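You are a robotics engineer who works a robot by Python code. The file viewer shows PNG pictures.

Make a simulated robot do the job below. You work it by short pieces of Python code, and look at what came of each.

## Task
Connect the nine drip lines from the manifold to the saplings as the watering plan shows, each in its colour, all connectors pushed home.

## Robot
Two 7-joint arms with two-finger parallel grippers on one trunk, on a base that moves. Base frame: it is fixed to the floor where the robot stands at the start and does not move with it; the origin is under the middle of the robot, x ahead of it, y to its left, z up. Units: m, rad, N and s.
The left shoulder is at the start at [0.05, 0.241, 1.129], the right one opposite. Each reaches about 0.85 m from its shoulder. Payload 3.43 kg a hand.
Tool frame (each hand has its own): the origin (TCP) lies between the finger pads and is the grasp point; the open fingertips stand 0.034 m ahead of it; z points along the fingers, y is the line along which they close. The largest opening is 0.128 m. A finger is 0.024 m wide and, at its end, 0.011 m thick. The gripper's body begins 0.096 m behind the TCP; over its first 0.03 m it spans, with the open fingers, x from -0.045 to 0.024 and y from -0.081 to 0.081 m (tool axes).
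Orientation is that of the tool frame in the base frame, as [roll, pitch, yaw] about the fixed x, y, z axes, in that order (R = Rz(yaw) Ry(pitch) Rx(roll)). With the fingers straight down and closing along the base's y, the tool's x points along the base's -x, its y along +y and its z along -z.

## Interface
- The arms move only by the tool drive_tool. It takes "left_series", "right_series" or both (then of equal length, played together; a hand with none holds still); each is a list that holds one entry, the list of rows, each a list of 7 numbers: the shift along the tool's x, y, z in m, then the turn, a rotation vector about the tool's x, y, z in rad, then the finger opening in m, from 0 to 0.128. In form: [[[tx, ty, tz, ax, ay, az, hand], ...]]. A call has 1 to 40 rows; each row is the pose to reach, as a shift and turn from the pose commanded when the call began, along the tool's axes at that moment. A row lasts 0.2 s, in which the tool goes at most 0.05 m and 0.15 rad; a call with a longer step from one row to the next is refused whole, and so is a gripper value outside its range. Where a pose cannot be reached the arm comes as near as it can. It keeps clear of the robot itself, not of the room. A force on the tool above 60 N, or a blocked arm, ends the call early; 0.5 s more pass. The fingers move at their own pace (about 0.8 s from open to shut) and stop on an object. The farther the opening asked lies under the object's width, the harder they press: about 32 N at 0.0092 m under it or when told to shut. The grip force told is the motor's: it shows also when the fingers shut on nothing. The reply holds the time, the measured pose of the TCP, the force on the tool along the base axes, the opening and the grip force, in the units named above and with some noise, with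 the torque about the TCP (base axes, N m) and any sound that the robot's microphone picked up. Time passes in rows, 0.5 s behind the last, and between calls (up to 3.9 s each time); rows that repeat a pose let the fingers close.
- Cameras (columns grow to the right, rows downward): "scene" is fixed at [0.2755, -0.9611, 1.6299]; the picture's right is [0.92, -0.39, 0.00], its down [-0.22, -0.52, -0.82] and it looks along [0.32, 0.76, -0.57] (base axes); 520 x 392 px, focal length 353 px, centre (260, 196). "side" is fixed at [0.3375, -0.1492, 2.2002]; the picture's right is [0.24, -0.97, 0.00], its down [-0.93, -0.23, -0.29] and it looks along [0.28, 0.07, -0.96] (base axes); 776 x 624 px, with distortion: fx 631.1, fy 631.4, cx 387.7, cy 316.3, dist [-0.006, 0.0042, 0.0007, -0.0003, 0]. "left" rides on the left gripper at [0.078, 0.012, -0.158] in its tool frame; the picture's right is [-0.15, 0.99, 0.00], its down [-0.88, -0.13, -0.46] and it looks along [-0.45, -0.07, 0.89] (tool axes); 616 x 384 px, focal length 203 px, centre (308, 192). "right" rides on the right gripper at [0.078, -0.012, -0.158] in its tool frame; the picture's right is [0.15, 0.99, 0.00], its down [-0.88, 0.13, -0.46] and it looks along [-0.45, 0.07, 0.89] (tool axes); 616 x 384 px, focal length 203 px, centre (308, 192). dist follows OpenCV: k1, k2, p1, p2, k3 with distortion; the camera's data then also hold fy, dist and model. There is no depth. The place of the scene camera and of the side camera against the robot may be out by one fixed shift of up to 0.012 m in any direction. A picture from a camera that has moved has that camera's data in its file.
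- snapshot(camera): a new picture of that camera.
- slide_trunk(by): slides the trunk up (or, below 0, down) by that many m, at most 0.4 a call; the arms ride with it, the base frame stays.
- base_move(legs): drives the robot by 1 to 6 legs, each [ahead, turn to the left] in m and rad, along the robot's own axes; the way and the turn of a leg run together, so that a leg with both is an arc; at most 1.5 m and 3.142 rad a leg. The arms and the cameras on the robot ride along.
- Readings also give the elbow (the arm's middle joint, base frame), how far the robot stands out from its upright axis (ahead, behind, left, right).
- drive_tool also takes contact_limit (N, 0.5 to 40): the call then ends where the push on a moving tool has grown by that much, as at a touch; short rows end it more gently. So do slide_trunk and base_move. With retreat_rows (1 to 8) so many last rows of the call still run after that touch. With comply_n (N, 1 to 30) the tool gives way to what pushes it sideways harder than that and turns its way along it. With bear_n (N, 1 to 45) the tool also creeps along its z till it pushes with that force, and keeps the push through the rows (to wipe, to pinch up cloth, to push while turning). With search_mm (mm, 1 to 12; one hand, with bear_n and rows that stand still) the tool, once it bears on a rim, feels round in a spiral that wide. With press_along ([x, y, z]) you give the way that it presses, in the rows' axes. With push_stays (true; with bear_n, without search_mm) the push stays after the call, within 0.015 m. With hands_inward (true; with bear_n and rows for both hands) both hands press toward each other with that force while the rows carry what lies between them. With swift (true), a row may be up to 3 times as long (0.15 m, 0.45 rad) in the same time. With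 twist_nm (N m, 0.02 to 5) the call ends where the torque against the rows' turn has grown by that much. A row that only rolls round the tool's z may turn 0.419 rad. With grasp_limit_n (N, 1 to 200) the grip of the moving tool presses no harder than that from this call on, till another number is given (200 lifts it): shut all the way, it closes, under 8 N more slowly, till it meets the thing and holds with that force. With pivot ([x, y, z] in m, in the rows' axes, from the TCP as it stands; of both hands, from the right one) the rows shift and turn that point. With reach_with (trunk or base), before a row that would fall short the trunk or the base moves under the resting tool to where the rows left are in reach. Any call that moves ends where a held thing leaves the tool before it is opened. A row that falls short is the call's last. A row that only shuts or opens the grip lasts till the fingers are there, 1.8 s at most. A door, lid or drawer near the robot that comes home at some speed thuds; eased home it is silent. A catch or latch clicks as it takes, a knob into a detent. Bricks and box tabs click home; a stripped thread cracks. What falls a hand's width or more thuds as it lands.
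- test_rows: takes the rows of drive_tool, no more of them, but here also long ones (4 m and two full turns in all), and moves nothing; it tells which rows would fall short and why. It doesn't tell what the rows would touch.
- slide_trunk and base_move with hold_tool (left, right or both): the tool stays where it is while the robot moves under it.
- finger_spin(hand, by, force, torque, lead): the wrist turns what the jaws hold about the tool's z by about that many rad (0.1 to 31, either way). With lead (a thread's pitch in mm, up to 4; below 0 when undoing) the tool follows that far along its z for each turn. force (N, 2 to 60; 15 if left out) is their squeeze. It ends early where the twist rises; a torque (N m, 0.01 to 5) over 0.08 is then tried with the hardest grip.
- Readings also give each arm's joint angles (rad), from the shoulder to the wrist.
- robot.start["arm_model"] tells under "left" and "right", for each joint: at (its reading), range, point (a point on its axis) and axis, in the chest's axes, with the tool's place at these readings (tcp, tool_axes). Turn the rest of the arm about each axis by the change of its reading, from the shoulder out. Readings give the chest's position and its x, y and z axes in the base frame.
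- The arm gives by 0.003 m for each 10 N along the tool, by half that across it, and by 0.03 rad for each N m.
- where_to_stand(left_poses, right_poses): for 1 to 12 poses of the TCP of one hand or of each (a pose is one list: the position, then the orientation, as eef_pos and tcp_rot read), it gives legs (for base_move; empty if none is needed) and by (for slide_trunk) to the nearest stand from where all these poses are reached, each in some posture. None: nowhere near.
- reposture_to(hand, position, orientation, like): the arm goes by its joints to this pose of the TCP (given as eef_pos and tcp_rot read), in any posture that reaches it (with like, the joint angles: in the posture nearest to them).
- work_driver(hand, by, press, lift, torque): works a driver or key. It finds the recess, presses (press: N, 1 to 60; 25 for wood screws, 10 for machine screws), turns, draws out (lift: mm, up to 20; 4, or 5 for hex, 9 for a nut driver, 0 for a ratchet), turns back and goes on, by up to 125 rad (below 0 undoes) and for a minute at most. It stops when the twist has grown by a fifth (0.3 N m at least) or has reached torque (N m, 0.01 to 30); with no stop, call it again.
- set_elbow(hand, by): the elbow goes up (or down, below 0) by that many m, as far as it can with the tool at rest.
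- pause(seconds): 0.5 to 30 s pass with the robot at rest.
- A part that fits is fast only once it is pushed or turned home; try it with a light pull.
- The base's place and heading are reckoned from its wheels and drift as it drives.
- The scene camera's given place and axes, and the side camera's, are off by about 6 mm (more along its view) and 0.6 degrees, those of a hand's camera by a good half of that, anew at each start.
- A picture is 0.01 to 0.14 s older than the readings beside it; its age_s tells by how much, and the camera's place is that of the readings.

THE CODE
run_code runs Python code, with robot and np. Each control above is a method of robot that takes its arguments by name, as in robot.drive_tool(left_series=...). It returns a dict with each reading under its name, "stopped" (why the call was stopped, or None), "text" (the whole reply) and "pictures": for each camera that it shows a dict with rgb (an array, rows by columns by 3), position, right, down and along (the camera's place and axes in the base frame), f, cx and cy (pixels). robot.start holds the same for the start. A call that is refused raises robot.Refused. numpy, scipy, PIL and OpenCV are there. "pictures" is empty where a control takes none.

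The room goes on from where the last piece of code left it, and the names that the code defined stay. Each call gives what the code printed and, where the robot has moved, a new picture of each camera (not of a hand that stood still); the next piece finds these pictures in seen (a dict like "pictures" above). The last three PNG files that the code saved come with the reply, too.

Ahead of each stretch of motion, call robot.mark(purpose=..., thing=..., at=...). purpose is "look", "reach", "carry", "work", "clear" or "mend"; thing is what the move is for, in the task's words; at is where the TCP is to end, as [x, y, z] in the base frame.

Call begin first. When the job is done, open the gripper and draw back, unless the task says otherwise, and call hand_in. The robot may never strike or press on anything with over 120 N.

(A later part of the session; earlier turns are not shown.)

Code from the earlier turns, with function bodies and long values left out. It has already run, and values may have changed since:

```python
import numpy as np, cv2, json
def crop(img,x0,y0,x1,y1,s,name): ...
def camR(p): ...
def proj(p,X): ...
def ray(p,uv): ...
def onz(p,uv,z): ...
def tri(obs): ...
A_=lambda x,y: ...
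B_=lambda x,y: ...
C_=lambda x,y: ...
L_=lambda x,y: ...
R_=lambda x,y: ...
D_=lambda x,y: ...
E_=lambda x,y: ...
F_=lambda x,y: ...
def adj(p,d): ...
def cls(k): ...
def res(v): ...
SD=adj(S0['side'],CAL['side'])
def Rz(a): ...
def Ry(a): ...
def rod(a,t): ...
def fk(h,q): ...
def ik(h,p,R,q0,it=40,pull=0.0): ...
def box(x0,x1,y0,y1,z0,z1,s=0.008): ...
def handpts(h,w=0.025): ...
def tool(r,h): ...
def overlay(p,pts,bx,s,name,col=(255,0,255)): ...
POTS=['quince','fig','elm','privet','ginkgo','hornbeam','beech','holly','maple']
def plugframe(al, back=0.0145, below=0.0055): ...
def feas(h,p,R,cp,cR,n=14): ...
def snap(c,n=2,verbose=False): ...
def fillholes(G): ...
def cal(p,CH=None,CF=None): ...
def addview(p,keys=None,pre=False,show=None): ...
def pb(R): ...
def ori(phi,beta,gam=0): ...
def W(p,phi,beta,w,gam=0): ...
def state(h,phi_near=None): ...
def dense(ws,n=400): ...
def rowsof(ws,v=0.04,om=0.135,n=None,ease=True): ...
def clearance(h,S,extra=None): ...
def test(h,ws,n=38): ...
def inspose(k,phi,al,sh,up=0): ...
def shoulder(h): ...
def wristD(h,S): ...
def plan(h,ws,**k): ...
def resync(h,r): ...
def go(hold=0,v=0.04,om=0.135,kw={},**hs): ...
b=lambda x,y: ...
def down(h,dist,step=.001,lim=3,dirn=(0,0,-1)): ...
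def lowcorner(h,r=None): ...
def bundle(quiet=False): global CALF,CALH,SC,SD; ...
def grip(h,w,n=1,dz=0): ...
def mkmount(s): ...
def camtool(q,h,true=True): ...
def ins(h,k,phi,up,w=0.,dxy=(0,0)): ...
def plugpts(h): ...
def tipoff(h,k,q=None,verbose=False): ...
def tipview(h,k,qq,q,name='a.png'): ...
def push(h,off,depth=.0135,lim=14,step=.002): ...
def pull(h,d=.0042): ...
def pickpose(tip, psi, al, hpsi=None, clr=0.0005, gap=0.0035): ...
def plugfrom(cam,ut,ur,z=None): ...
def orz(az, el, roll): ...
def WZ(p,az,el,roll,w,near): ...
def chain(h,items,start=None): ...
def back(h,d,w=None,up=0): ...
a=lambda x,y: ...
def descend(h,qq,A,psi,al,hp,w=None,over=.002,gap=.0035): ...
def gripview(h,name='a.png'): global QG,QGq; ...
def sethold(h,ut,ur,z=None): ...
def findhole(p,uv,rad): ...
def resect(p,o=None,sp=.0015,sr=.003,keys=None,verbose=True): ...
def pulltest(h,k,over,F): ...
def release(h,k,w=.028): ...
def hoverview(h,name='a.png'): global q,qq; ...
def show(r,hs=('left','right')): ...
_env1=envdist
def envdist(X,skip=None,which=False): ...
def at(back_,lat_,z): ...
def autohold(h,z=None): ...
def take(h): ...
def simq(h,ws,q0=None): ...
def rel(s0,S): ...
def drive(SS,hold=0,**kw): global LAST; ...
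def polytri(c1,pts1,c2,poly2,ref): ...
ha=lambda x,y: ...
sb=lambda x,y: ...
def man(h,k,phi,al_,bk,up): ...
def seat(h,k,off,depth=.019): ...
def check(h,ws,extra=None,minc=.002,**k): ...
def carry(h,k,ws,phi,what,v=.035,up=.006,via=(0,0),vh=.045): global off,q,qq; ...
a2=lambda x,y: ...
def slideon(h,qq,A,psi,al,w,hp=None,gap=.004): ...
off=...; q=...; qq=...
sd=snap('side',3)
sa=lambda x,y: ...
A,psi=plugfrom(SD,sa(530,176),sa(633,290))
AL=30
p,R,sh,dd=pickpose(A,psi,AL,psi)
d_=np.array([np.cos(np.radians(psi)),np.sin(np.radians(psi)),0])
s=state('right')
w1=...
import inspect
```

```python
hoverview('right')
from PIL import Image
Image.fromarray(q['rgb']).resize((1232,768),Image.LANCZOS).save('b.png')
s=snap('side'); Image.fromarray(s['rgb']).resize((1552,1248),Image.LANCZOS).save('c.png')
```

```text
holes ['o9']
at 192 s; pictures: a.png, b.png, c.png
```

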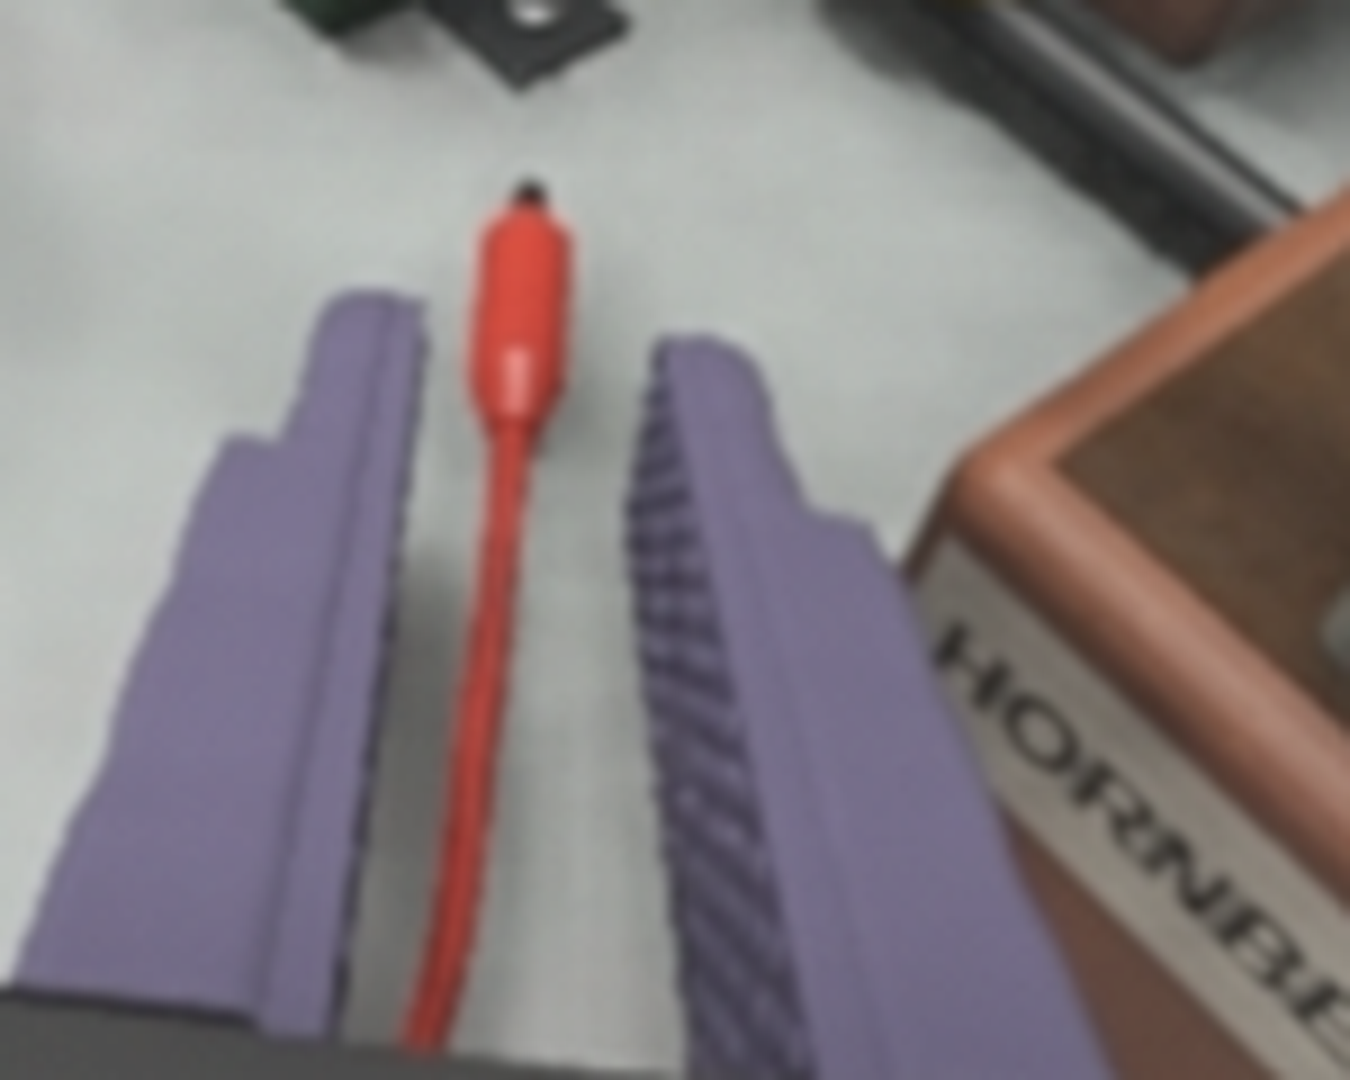

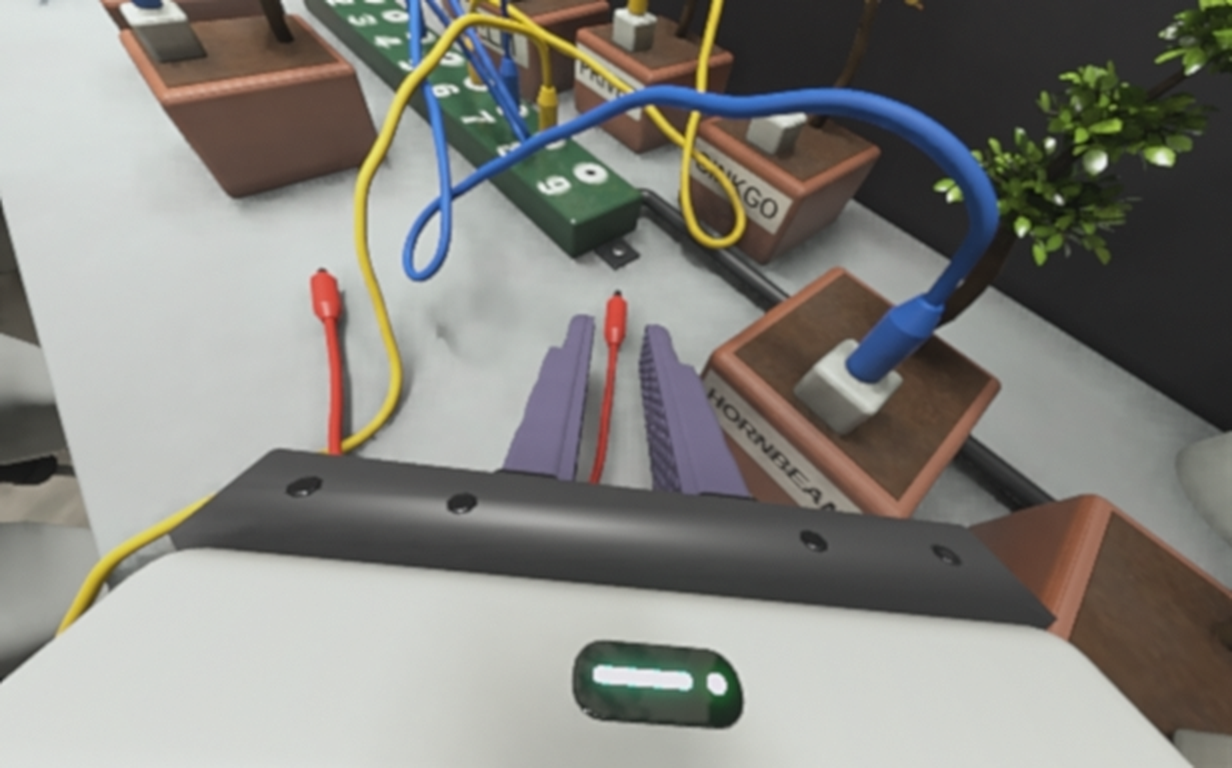

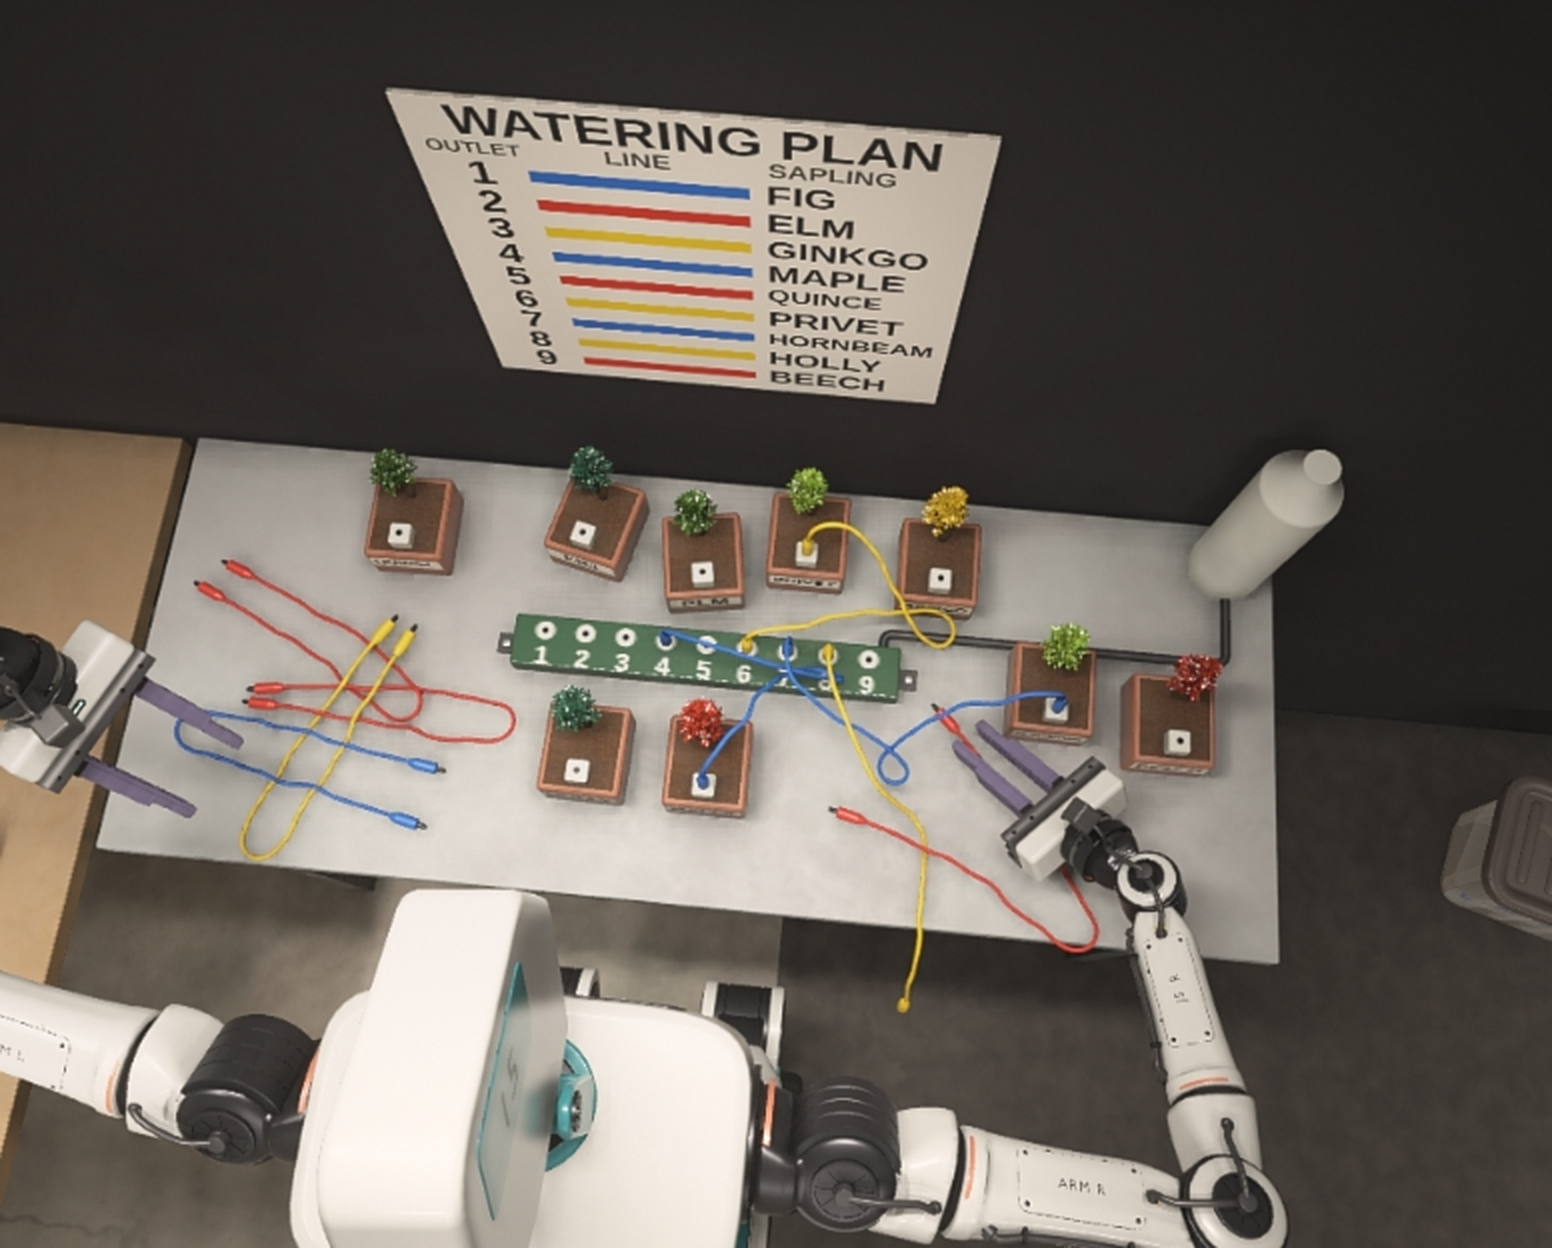

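```python
A,psi=plugfrom(qq,a(530,182),a(511,425))
pt,Rt=camtool(qq,'right'); print('tcp by cam',pt,pb(Rt))
for hp in (50,53.6,57,60,64):
    p,R,sh,dd=pickpose(A,psi,30,hp,gap=.004)
    ws=[W(p-np.array([np.cos(np.radians(hp)),np.sin(np.radians(hp)),0])*d,hp-180,-60,.021) for d in np.arange(0,.036,.005)]
    print(hp,p,clearance('right',ws))
```

```text
plug [ 0.7083 -0.2311  0.8076] 54.0 len 0.0432
tcp by cam [ 0.6582 -0.3008  0.8447] (np.float64(-126.52586725288849), np.float64(-59.77252464100418), np.float64(0.07891367362990144))
50 [ 0.678  -0.2702  0.8284] (0.0076, 'p_hornbeam', 2)
53.6 [ 0.6791 -0.271   0.8284] (0.004, 'p_hornbeam', 6)
57 [ 0.6801 -0.2718  0.8284] (0.0005, 'p_hornbeam', 7)
60 [ 0.6811 -0.2724  0.8284] (-0.0018, 'p_hornbeam', 1)
64 [ 0.6825 -0.2731  0.8284] (-0.005, 'p_hornbeam', 5)
at 192 s; pictures: none, as the robot has not moved
```

```python
robot.mark(purpose='reach',thing='red line connector',at=[0.678,-0.270,0.828])
slideon('right',qq,A,psi,30,.021,hp=50.5)
ok=take('right'); print(ok)
```

```text
forward 0.03621340982917587 rest [-0.0031  0.0026 -0.0151]
t 195.4 right [ 0.6774 -0.267   0.8276] [-130.1  -60.    -0.2] F [-0.8, 0.6, 0.2] w 0.0215 q [1.98, 1.56, -2.58, 1.84, -0.14, 0.34, -1.81]
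t 196.1 right [ 0.6774 -0.267   0.8275] [-130.1  -60.    -0.2] F [0.05, 0.09, 0.32] w 0.0116 q [1.98, 1.56, -2.58, 1.84, -0.14, 0.34, -1.81]
C1 [ 0.6936 -0.2493  0.7998] [-130.   -59.8   -0.2] ['o5', 'o9']
tip [ 0.0072 -0.0003  0.0514] planned [0.0071 0.     0.053 ] al 30.2 gap 0.0027
True
at 196 s; pictures: scene, right, side, g.png
```

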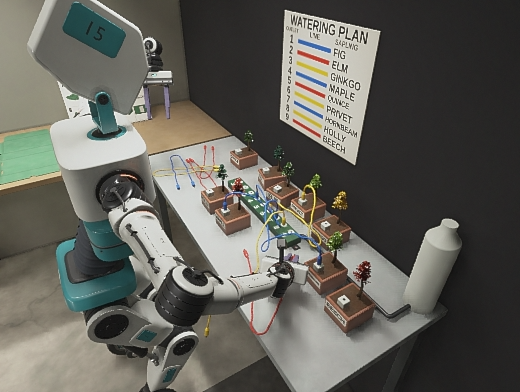

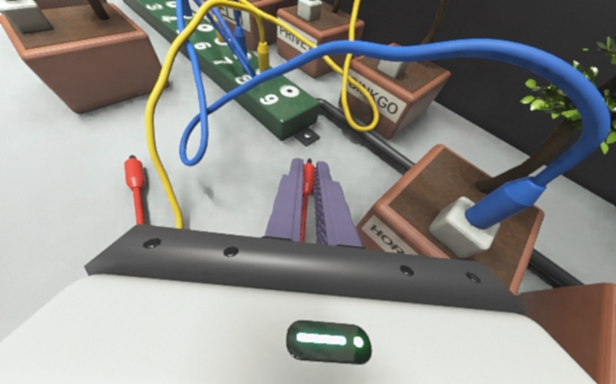

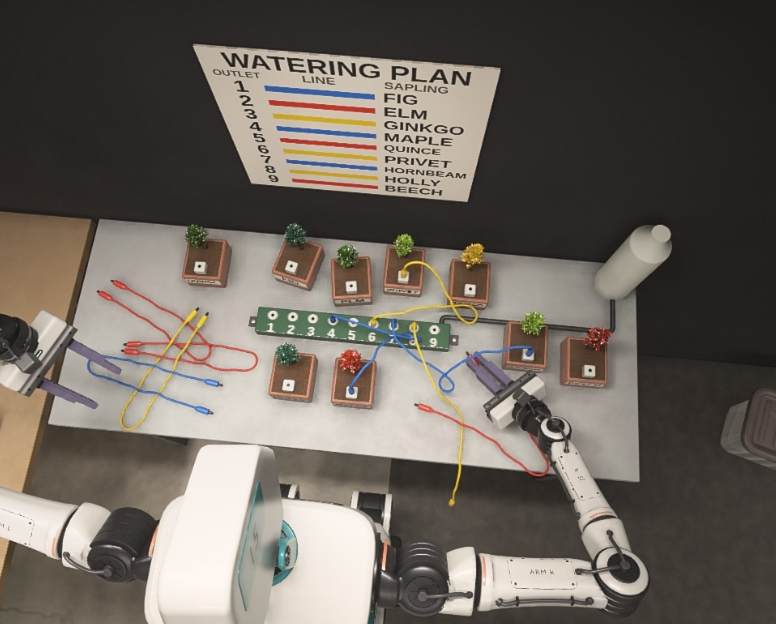

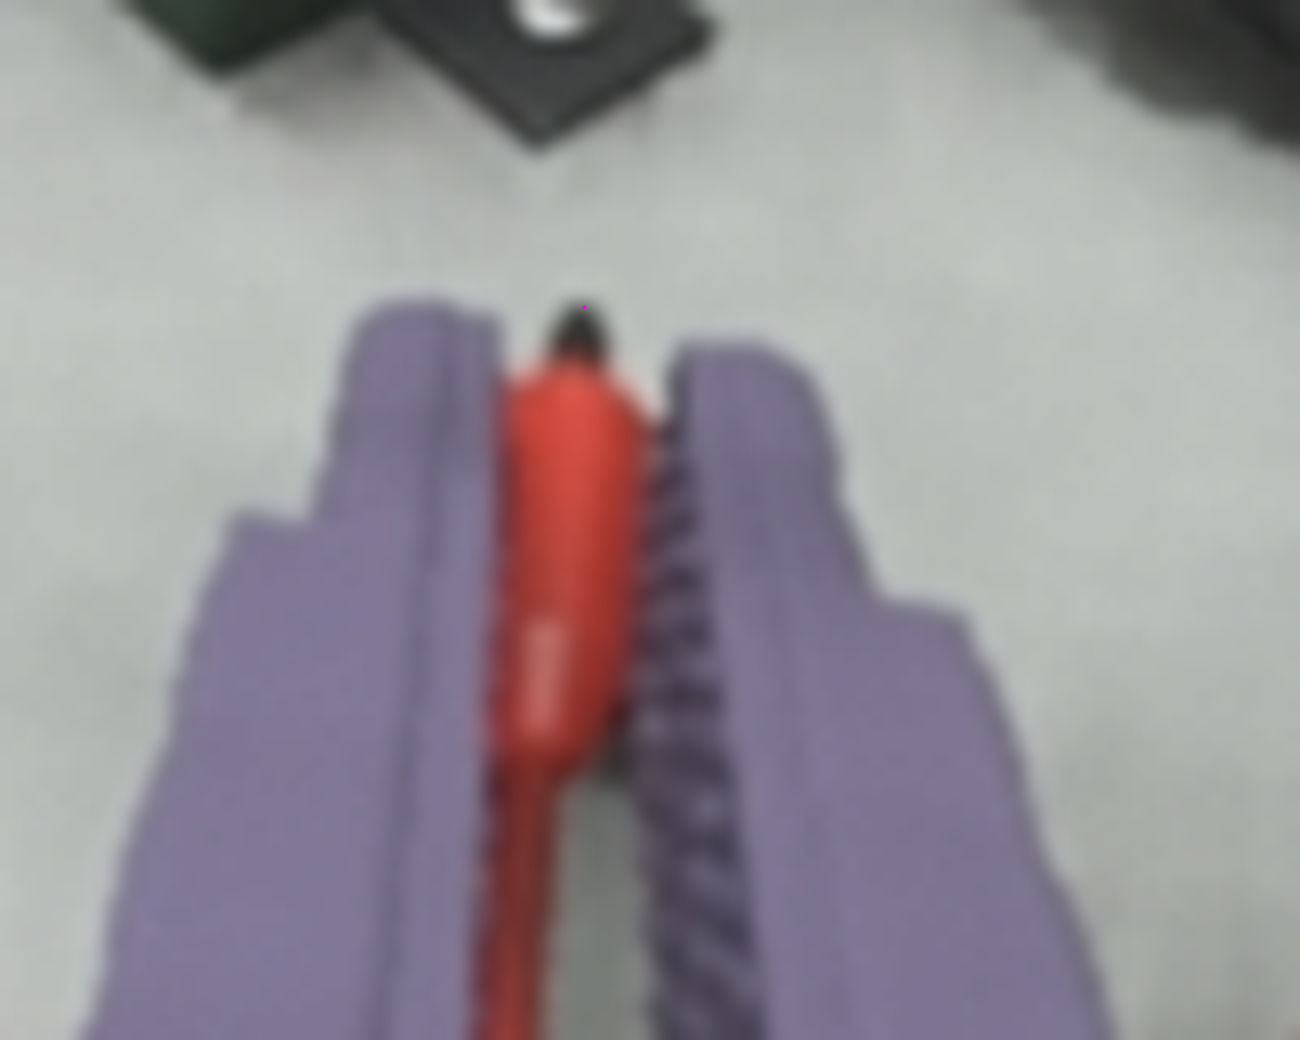

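```python
s=snap('side'); crop(s['rgb'],380,290,580,480,7,'c.png')
q=snap('right'); qq,_,o=resect(q,verbose=False); Image.fromarray(q['rgb']).resize((1232,768),Image.LANCZOS).save('b.png')
s2=snap('scene'); crop(s2['rgb'],220,160,380,345,7,'d.png')
```

```text
at 196 s; pictures: c.png, b.png, d.png
```

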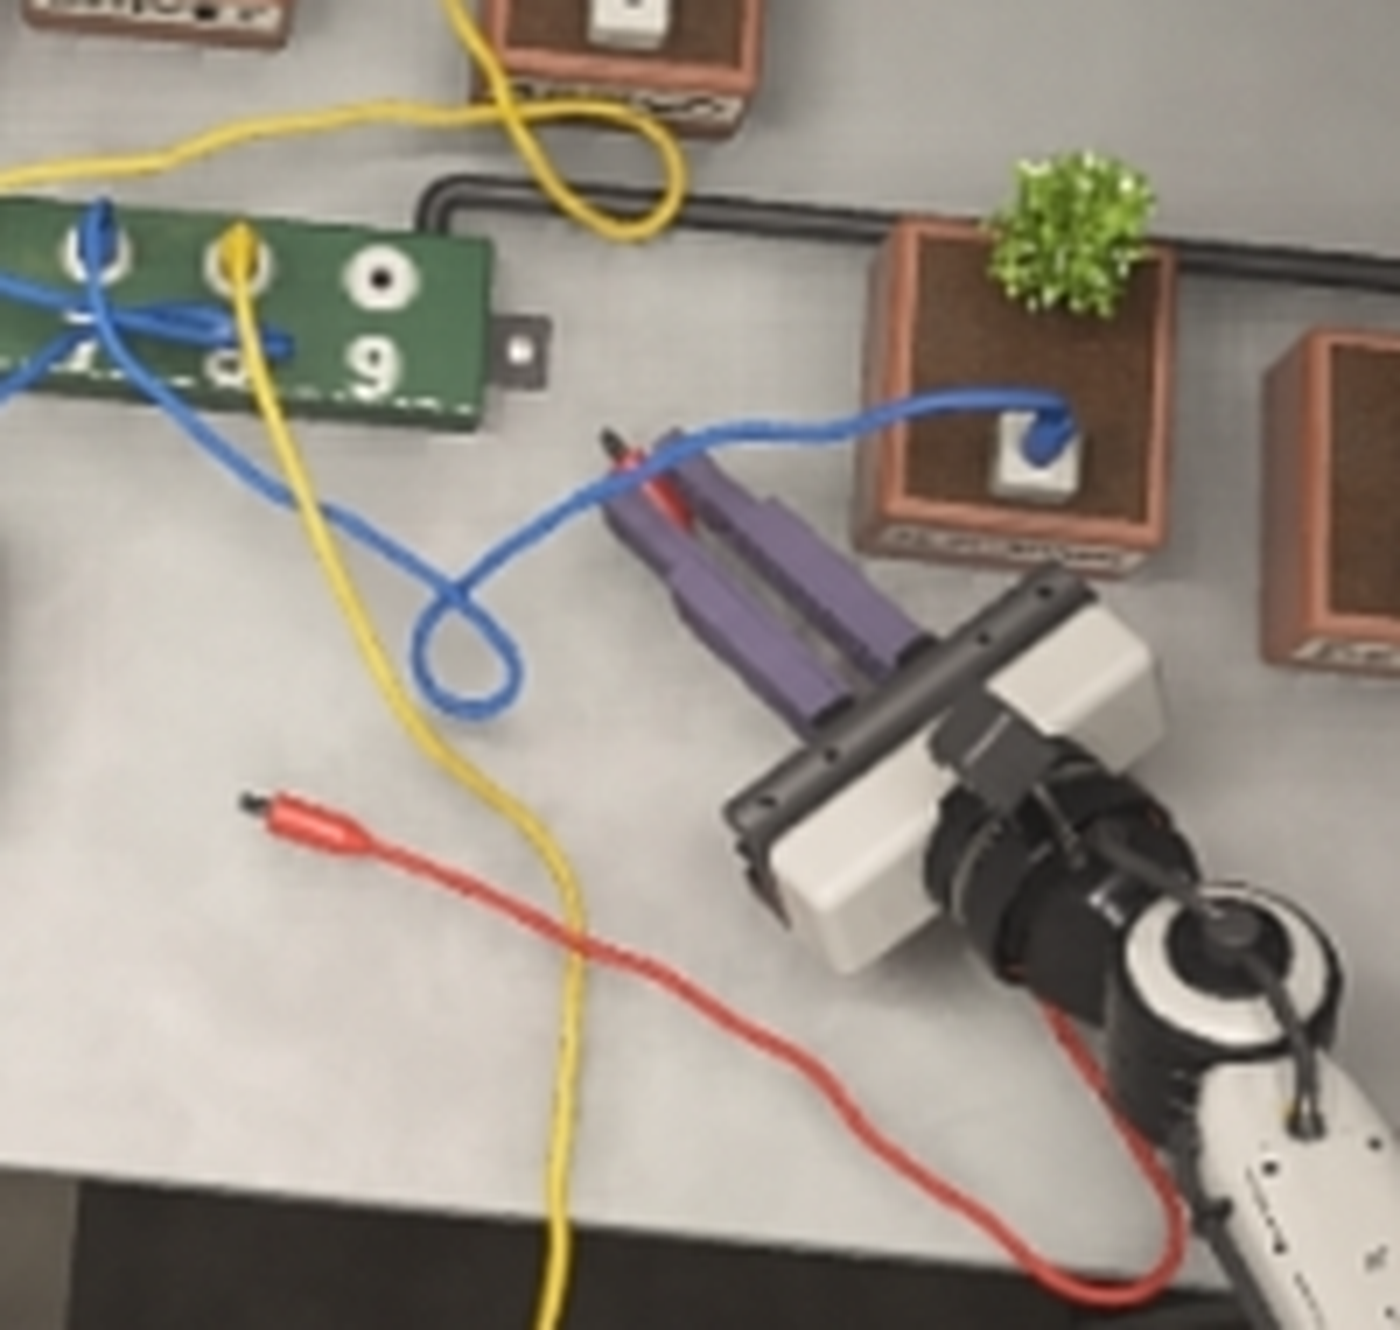

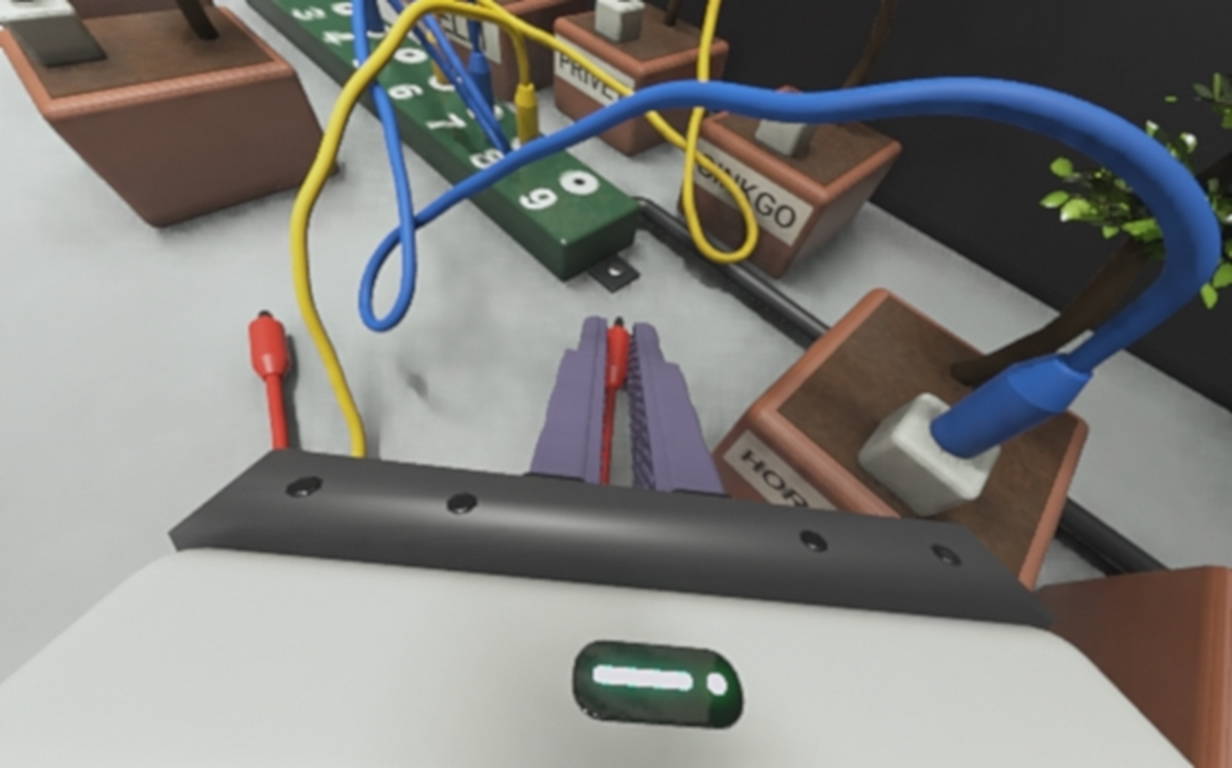

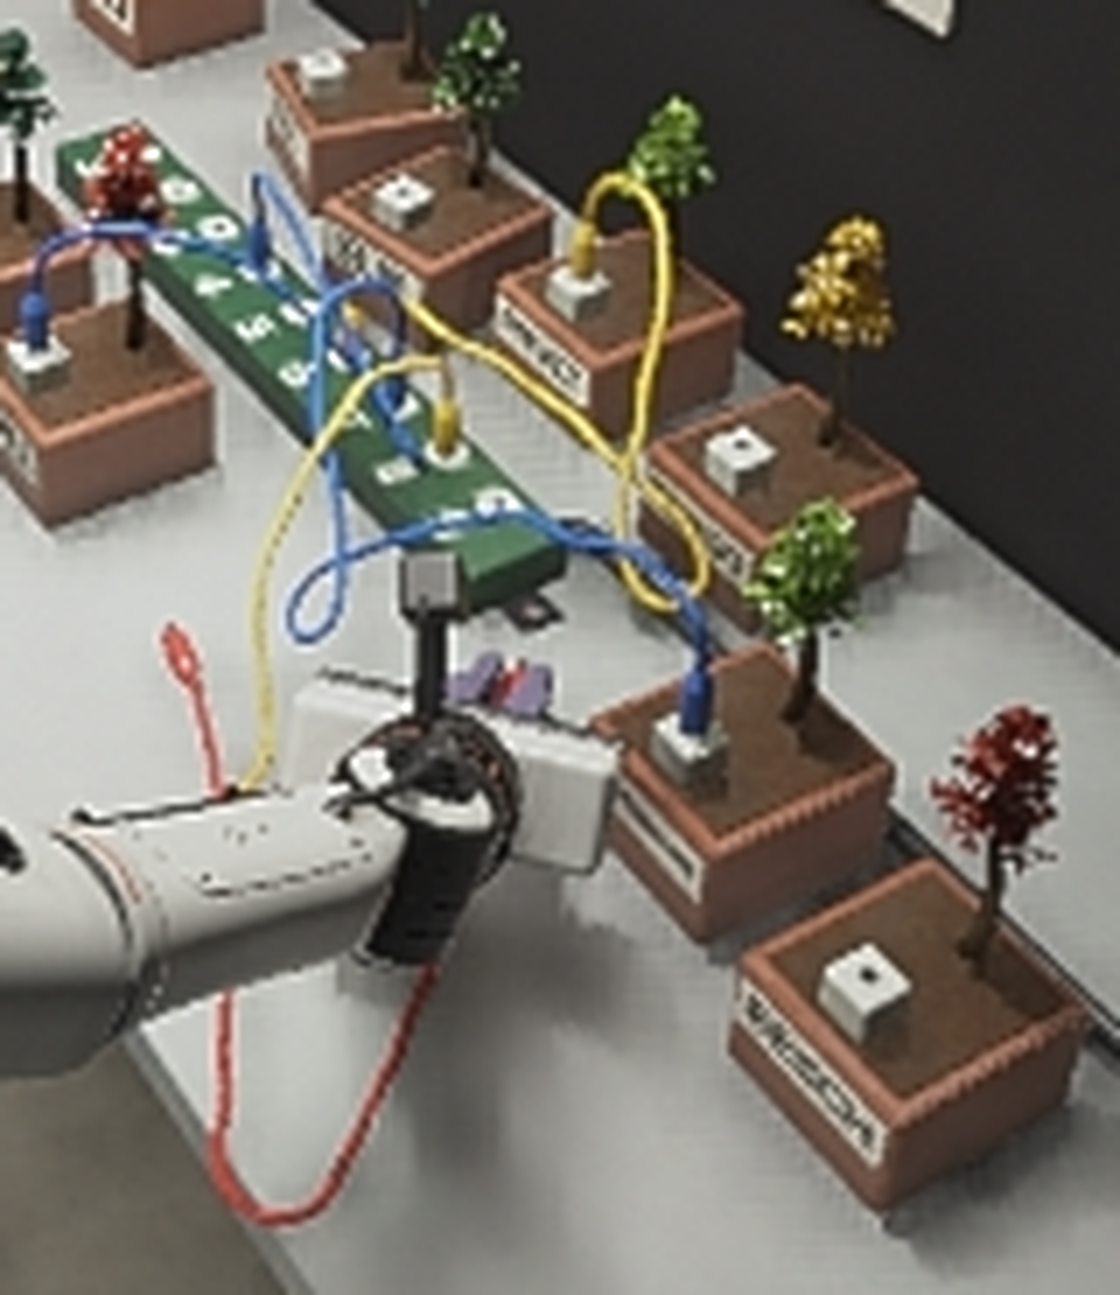

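```python
def poly3(c1,pts1,c2,poly2,pr=True):
    poly2=np.array(poly2,float); t=np.linspace(0,len(poly2)-1,300); D=np.c_[np.interp(t,range(len(poly2)),poly2[:,0]),np.interp(t,range(len(poly2)),poly2[:,1])]
    R2=np.array([ray(c2,u) for u in D]); out=[]
    for u in pts1:
        r1=ray(c1,u); n=np.cross(r1,R2); d=abs(n@(c2['position']-c1['position']))/np.linalg.norm(n,axis=1); i=d.argmin()
        X,_=tri([(c1,np.array(u)),(c2,D[i])]); out.append(X)
        if pr: print('  ',np.round(X,3),'miss',round(d[i]*1000,1))
    return np.array(out)
def cr(x0,y0,s): return lambda x,y:(x0+x/s,y0+y/s)
c_=cr(380,290,7); d_=cr(220,160,7)
hb=[(380,322),(365,290),(380,255),(415,222),(510,160),(600,120),(660,95),(720,97),(830,105),(940,88),(1040,100),(1140,155),(1195,230),(1170,300),(1070,362)]
ARCH=poly3(SD,[c_(*u) for u in [(470,712),(420,650),(460,595),(540,530),(620,482),(700,440),(780,432),(860,422),(930,402),(1000,398),(1055,405)]],qq,np.array(hb)/2)
def dens(P,st=.005):
    P=np.array(P); s=np.r_[0,np.cumsum(np.linalg.norm(np.diff(P,axis=0),axis=1))]; t=np.arange(0,s[-1],st); return np.array([np.interp(t,s,P[:,j]) for j in range(3)]).T
from scipy.spatial import cKDTree
def cabclear(h,S,P,extra=None):
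    T=cKDTree(dens(P)); out=[]
    for x in S:
        H=handpts(h,max(x[6],.012))
        if extra is not None: H['plug']=extra
        b=min((T.query(v@ori(*x[3:6]).T+x[:3])[0].min(),k) for k,v in H.items()); out.append((round(b[0]*1000),b[1]))
    return out
for ph in (40,50,62,70,80,90):
    x=ins('right','o9',ph,-.011); SKIP='o9'; print(ph,x[:3],clearance('right',[x]),cabclear('right',[x],ARCH),wristD('right',[x]))
SKIP=None
```

```text
[ 0.605 -0.207  0.838] miss 3.6
   [ 0.617 -0.187  0.85 ] miss 0.1
   [ 0.632 -0.195  0.867] miss 0.3
   [ 0.653 -0.213  0.889] miss 0.1
   [ 0.669 -0.232  0.907] miss 0.2
   [ 0.683 -0.252  0.923] miss 0.3
   [ 0.689 -0.273  0.931] miss 0.1
   [ 0.695 -0.295  0.939] miss 0.2
   [ 0.704 -0.313  0.946] miss 0.2
   [ 0.711 -0.333  0.945] miss 0.1
   [ 0.716 -0.351  0.932] miss 0.1
40 [ 0.7202 -0.1617  0.8675] (0.0213, 'plug_o8', 0) [(24, 'body')] (np.float64(0.383), np.float64(0.383))
50 [ 0.7226 -0.1642  0.8675] (0.0224, 'plug_o8', 0) [(28, 'body')] (np.float64(0.401), np.float64(0.401))
62 [ 0.7259 -0.1665  0.8675] (0.0249, 'plug_o8', 0) [(21, 'cam')] (np.float64(0.426), np.float64(0.426))
70 [ 0.7284 -0.1677  0.8675] (0.0269, 'plug_o8', 0) [(7, 'cam')] (np.float64(0.445), np.float64(0.445))
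80 [ 0.7317 -0.1686  0.8675] (0.0088, 'c_hornbeam', 0) [(1, 'cam')] (np.float64(0.469), np.float64(0.469))
90 [ 0.7351 -0.169   0.8675] (-0.0232, 'c_hornbeam', 0) [(20, 'cam')] (np.float64(0.493), np.float64(0.493))
at 196 s; pictures: none, as the robot has not moved
```

```python
h='right'
ws=[((0.655,-0.290,0.853),50,30,0,0.),((0.622,-0.312,0.91),50,35,8,0.),((0.622,-0.305,0.985),51,50,55,0.),((0.665,-0.245,1.015),53,58,130,0.),((0.712,-0.183,0.985),54,60,180,0.)]
wc=chain(h,ws+[ins(h,'o9',54,.045),ins(h,'o9',54,.006)])
SKIP='o9'
print(check(h,wc,extra=plugpts(h))); S=plan(h,wc,v=.035); print(cabclear(h,S,ARCH,plugpts(h)))
SKIP=None
```

```text
right rows 30 wristD [0.345, 0.407] clear (0.0181, 'p_hornbeam', 0) | every row is in reach
True
[(54, 'body'), (58, 'fing'), (51, 'fing'), (51, 'plug'), (44, 'fing'), (40, 'plug'), (39, 'plug'), (40, 'plug'), (41, 'plug'), (43, 'plug'), (44, 'plug'), (44, 'plug'), (44, 'plug'), (43, 'plug'), (43, 'plug'), (43, 'plug'), (44, 'plug'), (45, 'plug'), (48, 'plug'), (51, 'plug'), (53, 'plug'), (56, 'plug'), (58, 'plug'), (62, 'plug'), (66, 'fing'), (71, 'fing'), (82, 'fing'), (77, 'fing'), (65, 'fing'), (50, 'body'), (41, 'body')]
at 196 s; pictures: scene, side
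```

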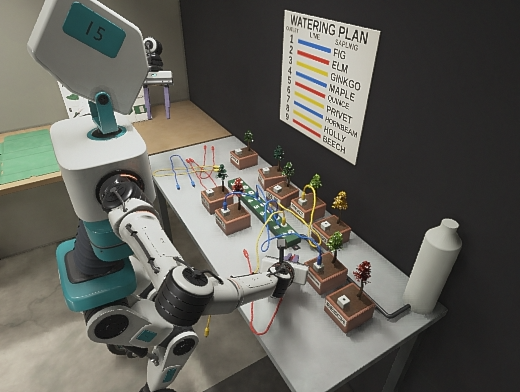

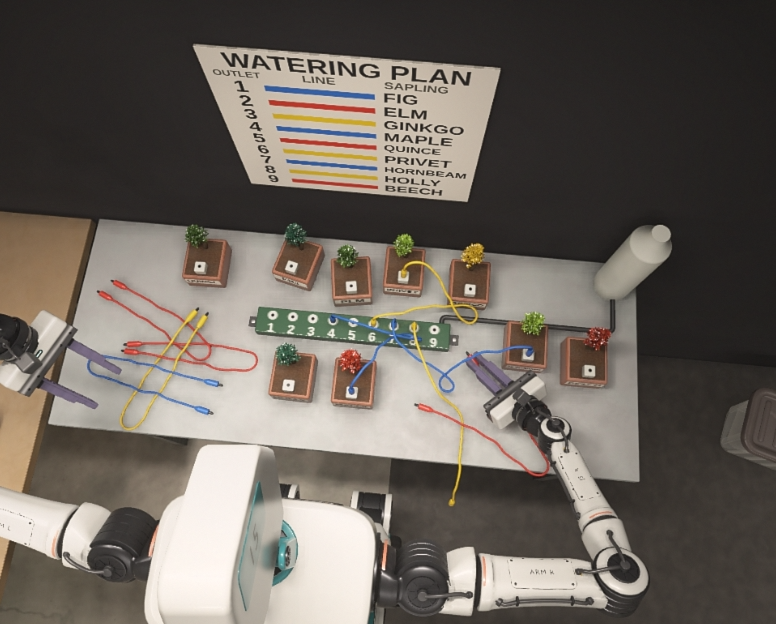

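```python
ws=[((0.658,-0.287,0.855),50,30,0,0.),((0.633,-0.303,0.91),50,36,12,0.),((0.634,-0.293,0.98),51,50,60,0.),((0.67,-0.24,1.005),53,58,130,0.),((0.712,-0.183,0.98),54,60,180,0.)]
SKIP='o9'; print(min(cabclear(h,plan(h,chain(h,ws)),ARCH,plugpts(h))))
print(carry(h,'o9',ws,54,'red line')); SKIP=None
```

```text
(26, 'plug')
right rows 31 wristD [0.347, 0.41] clear (0.0177, 'p_hornbeam', 0) | every row is in reach
right rows 30 wristD [0.348, 0.407] clear (0.0178, 'p_hornbeam', 0) | every row is in reach
t 202.8 right [ 0.7225 -0.1666  0.8836] [53.5 30.4  0.3] F [0.5, -0.3, -0.2] w 0.0115 q [1.65, 1.14, -1.78, 1.82, -1.5, 0.9, 3.0]
tip - hole [ 0.5 -0.9  4.9] holes seen ['ginkgo'] lean [53.6 30.5  0.1]
True
at 203 s; pictures: scene, right, side, a.png
```

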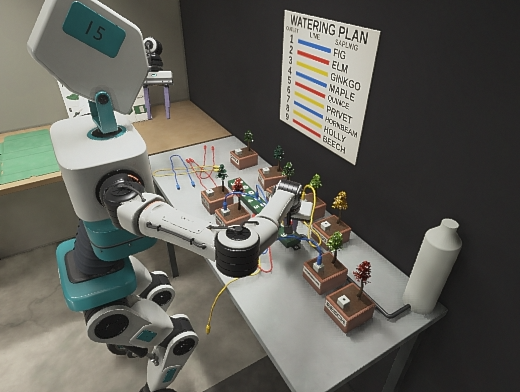

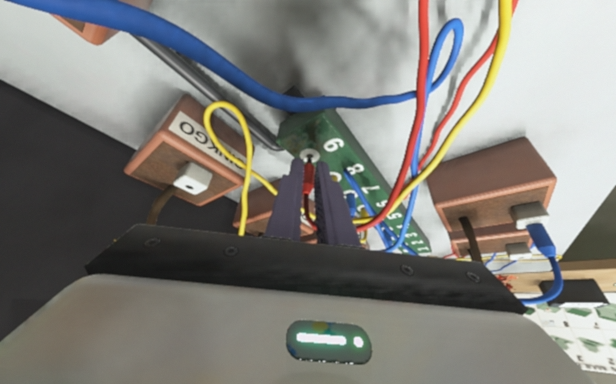

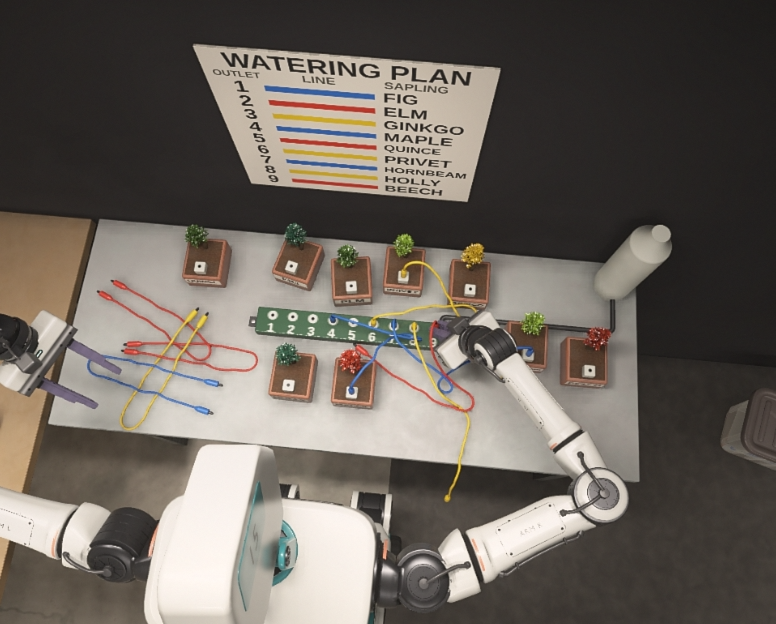

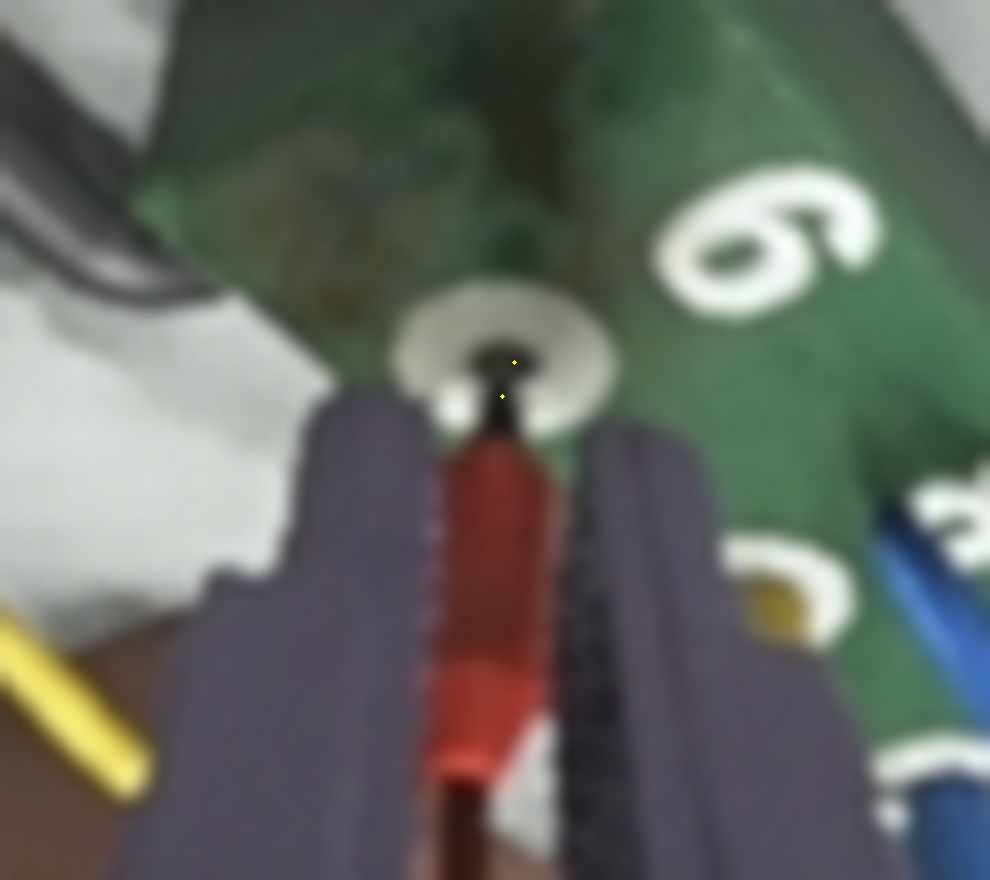

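```python
off2=np.array([0.,0.,off[2]])
SKIP='o9'; ok=seat(h,'o9',off2); SKIP=None; print(ok)
```

```text
t 205.5 right [ 0.7217 -0.167   0.8663] [53.7 30.8  0. ] F [-2.8, -2.3, 11.5] w 0.0115 q [1.61, 1.13, -1.79, 1.81, -1.52, 0.85, 3.0]
   {'heard': 'snap'}
tip - hole [  0.   -0.5 -11.2] holes seen ['ginkgo'] lean [53.7 30.9  0. ]
t 206.4 right [ 0.7237 -0.1653  0.8672] [53.5 30.   0.3] F [-1.24, -0.53, -2.03] w 0.0115 q [1.62, 1.13, -1.79, 1.8, -1.52, 0.88, 3.0]
tip - hole [ -0.7  -0.8 -10.7] holes seen ['ginkgo', 'holly'] lean [53.5 30.   0.4]
heard snap holds True
True
at 206 s; pictures: scene, right, side
```

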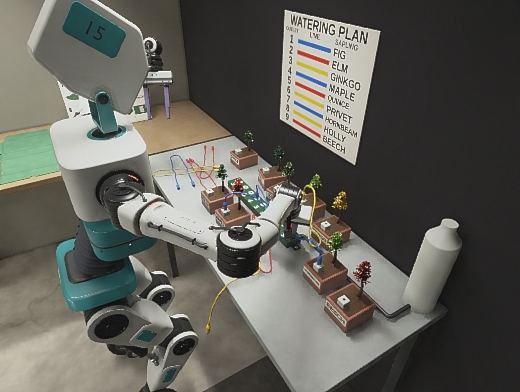

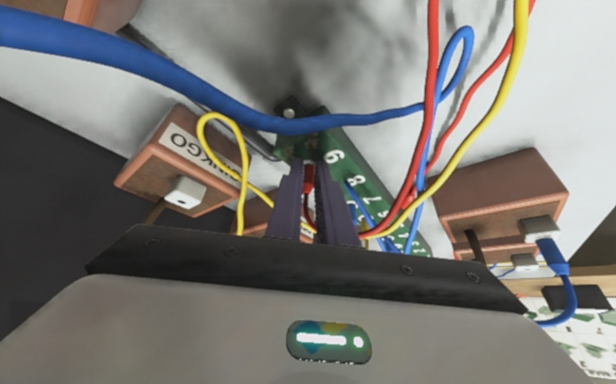

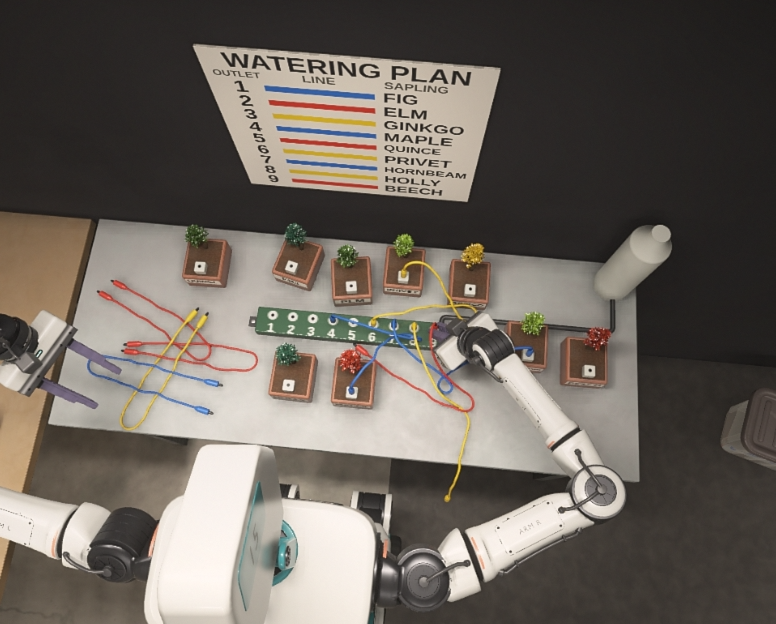

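```python
s=snap('side'); crop(s['rgb'],320,300,510,510,6.5,'c.png')
q=snap('right'); qq,_,o=resect(q,verbose=False); crop(q['rgb'],340,0,600,270,5,'b.png')
s2=snap('scene'); crop(s2['rgb'],190,170,330,345,7,'d.png')
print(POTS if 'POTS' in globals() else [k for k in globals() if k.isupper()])
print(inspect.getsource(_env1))
```

```text
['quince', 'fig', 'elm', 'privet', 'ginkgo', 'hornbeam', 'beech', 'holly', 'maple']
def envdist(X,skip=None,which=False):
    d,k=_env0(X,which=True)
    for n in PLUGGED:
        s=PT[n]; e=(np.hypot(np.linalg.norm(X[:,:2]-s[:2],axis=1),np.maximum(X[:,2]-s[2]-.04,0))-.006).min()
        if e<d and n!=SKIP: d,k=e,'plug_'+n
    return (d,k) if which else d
at 206 s; pictures: c.png, b.png, d.png
```

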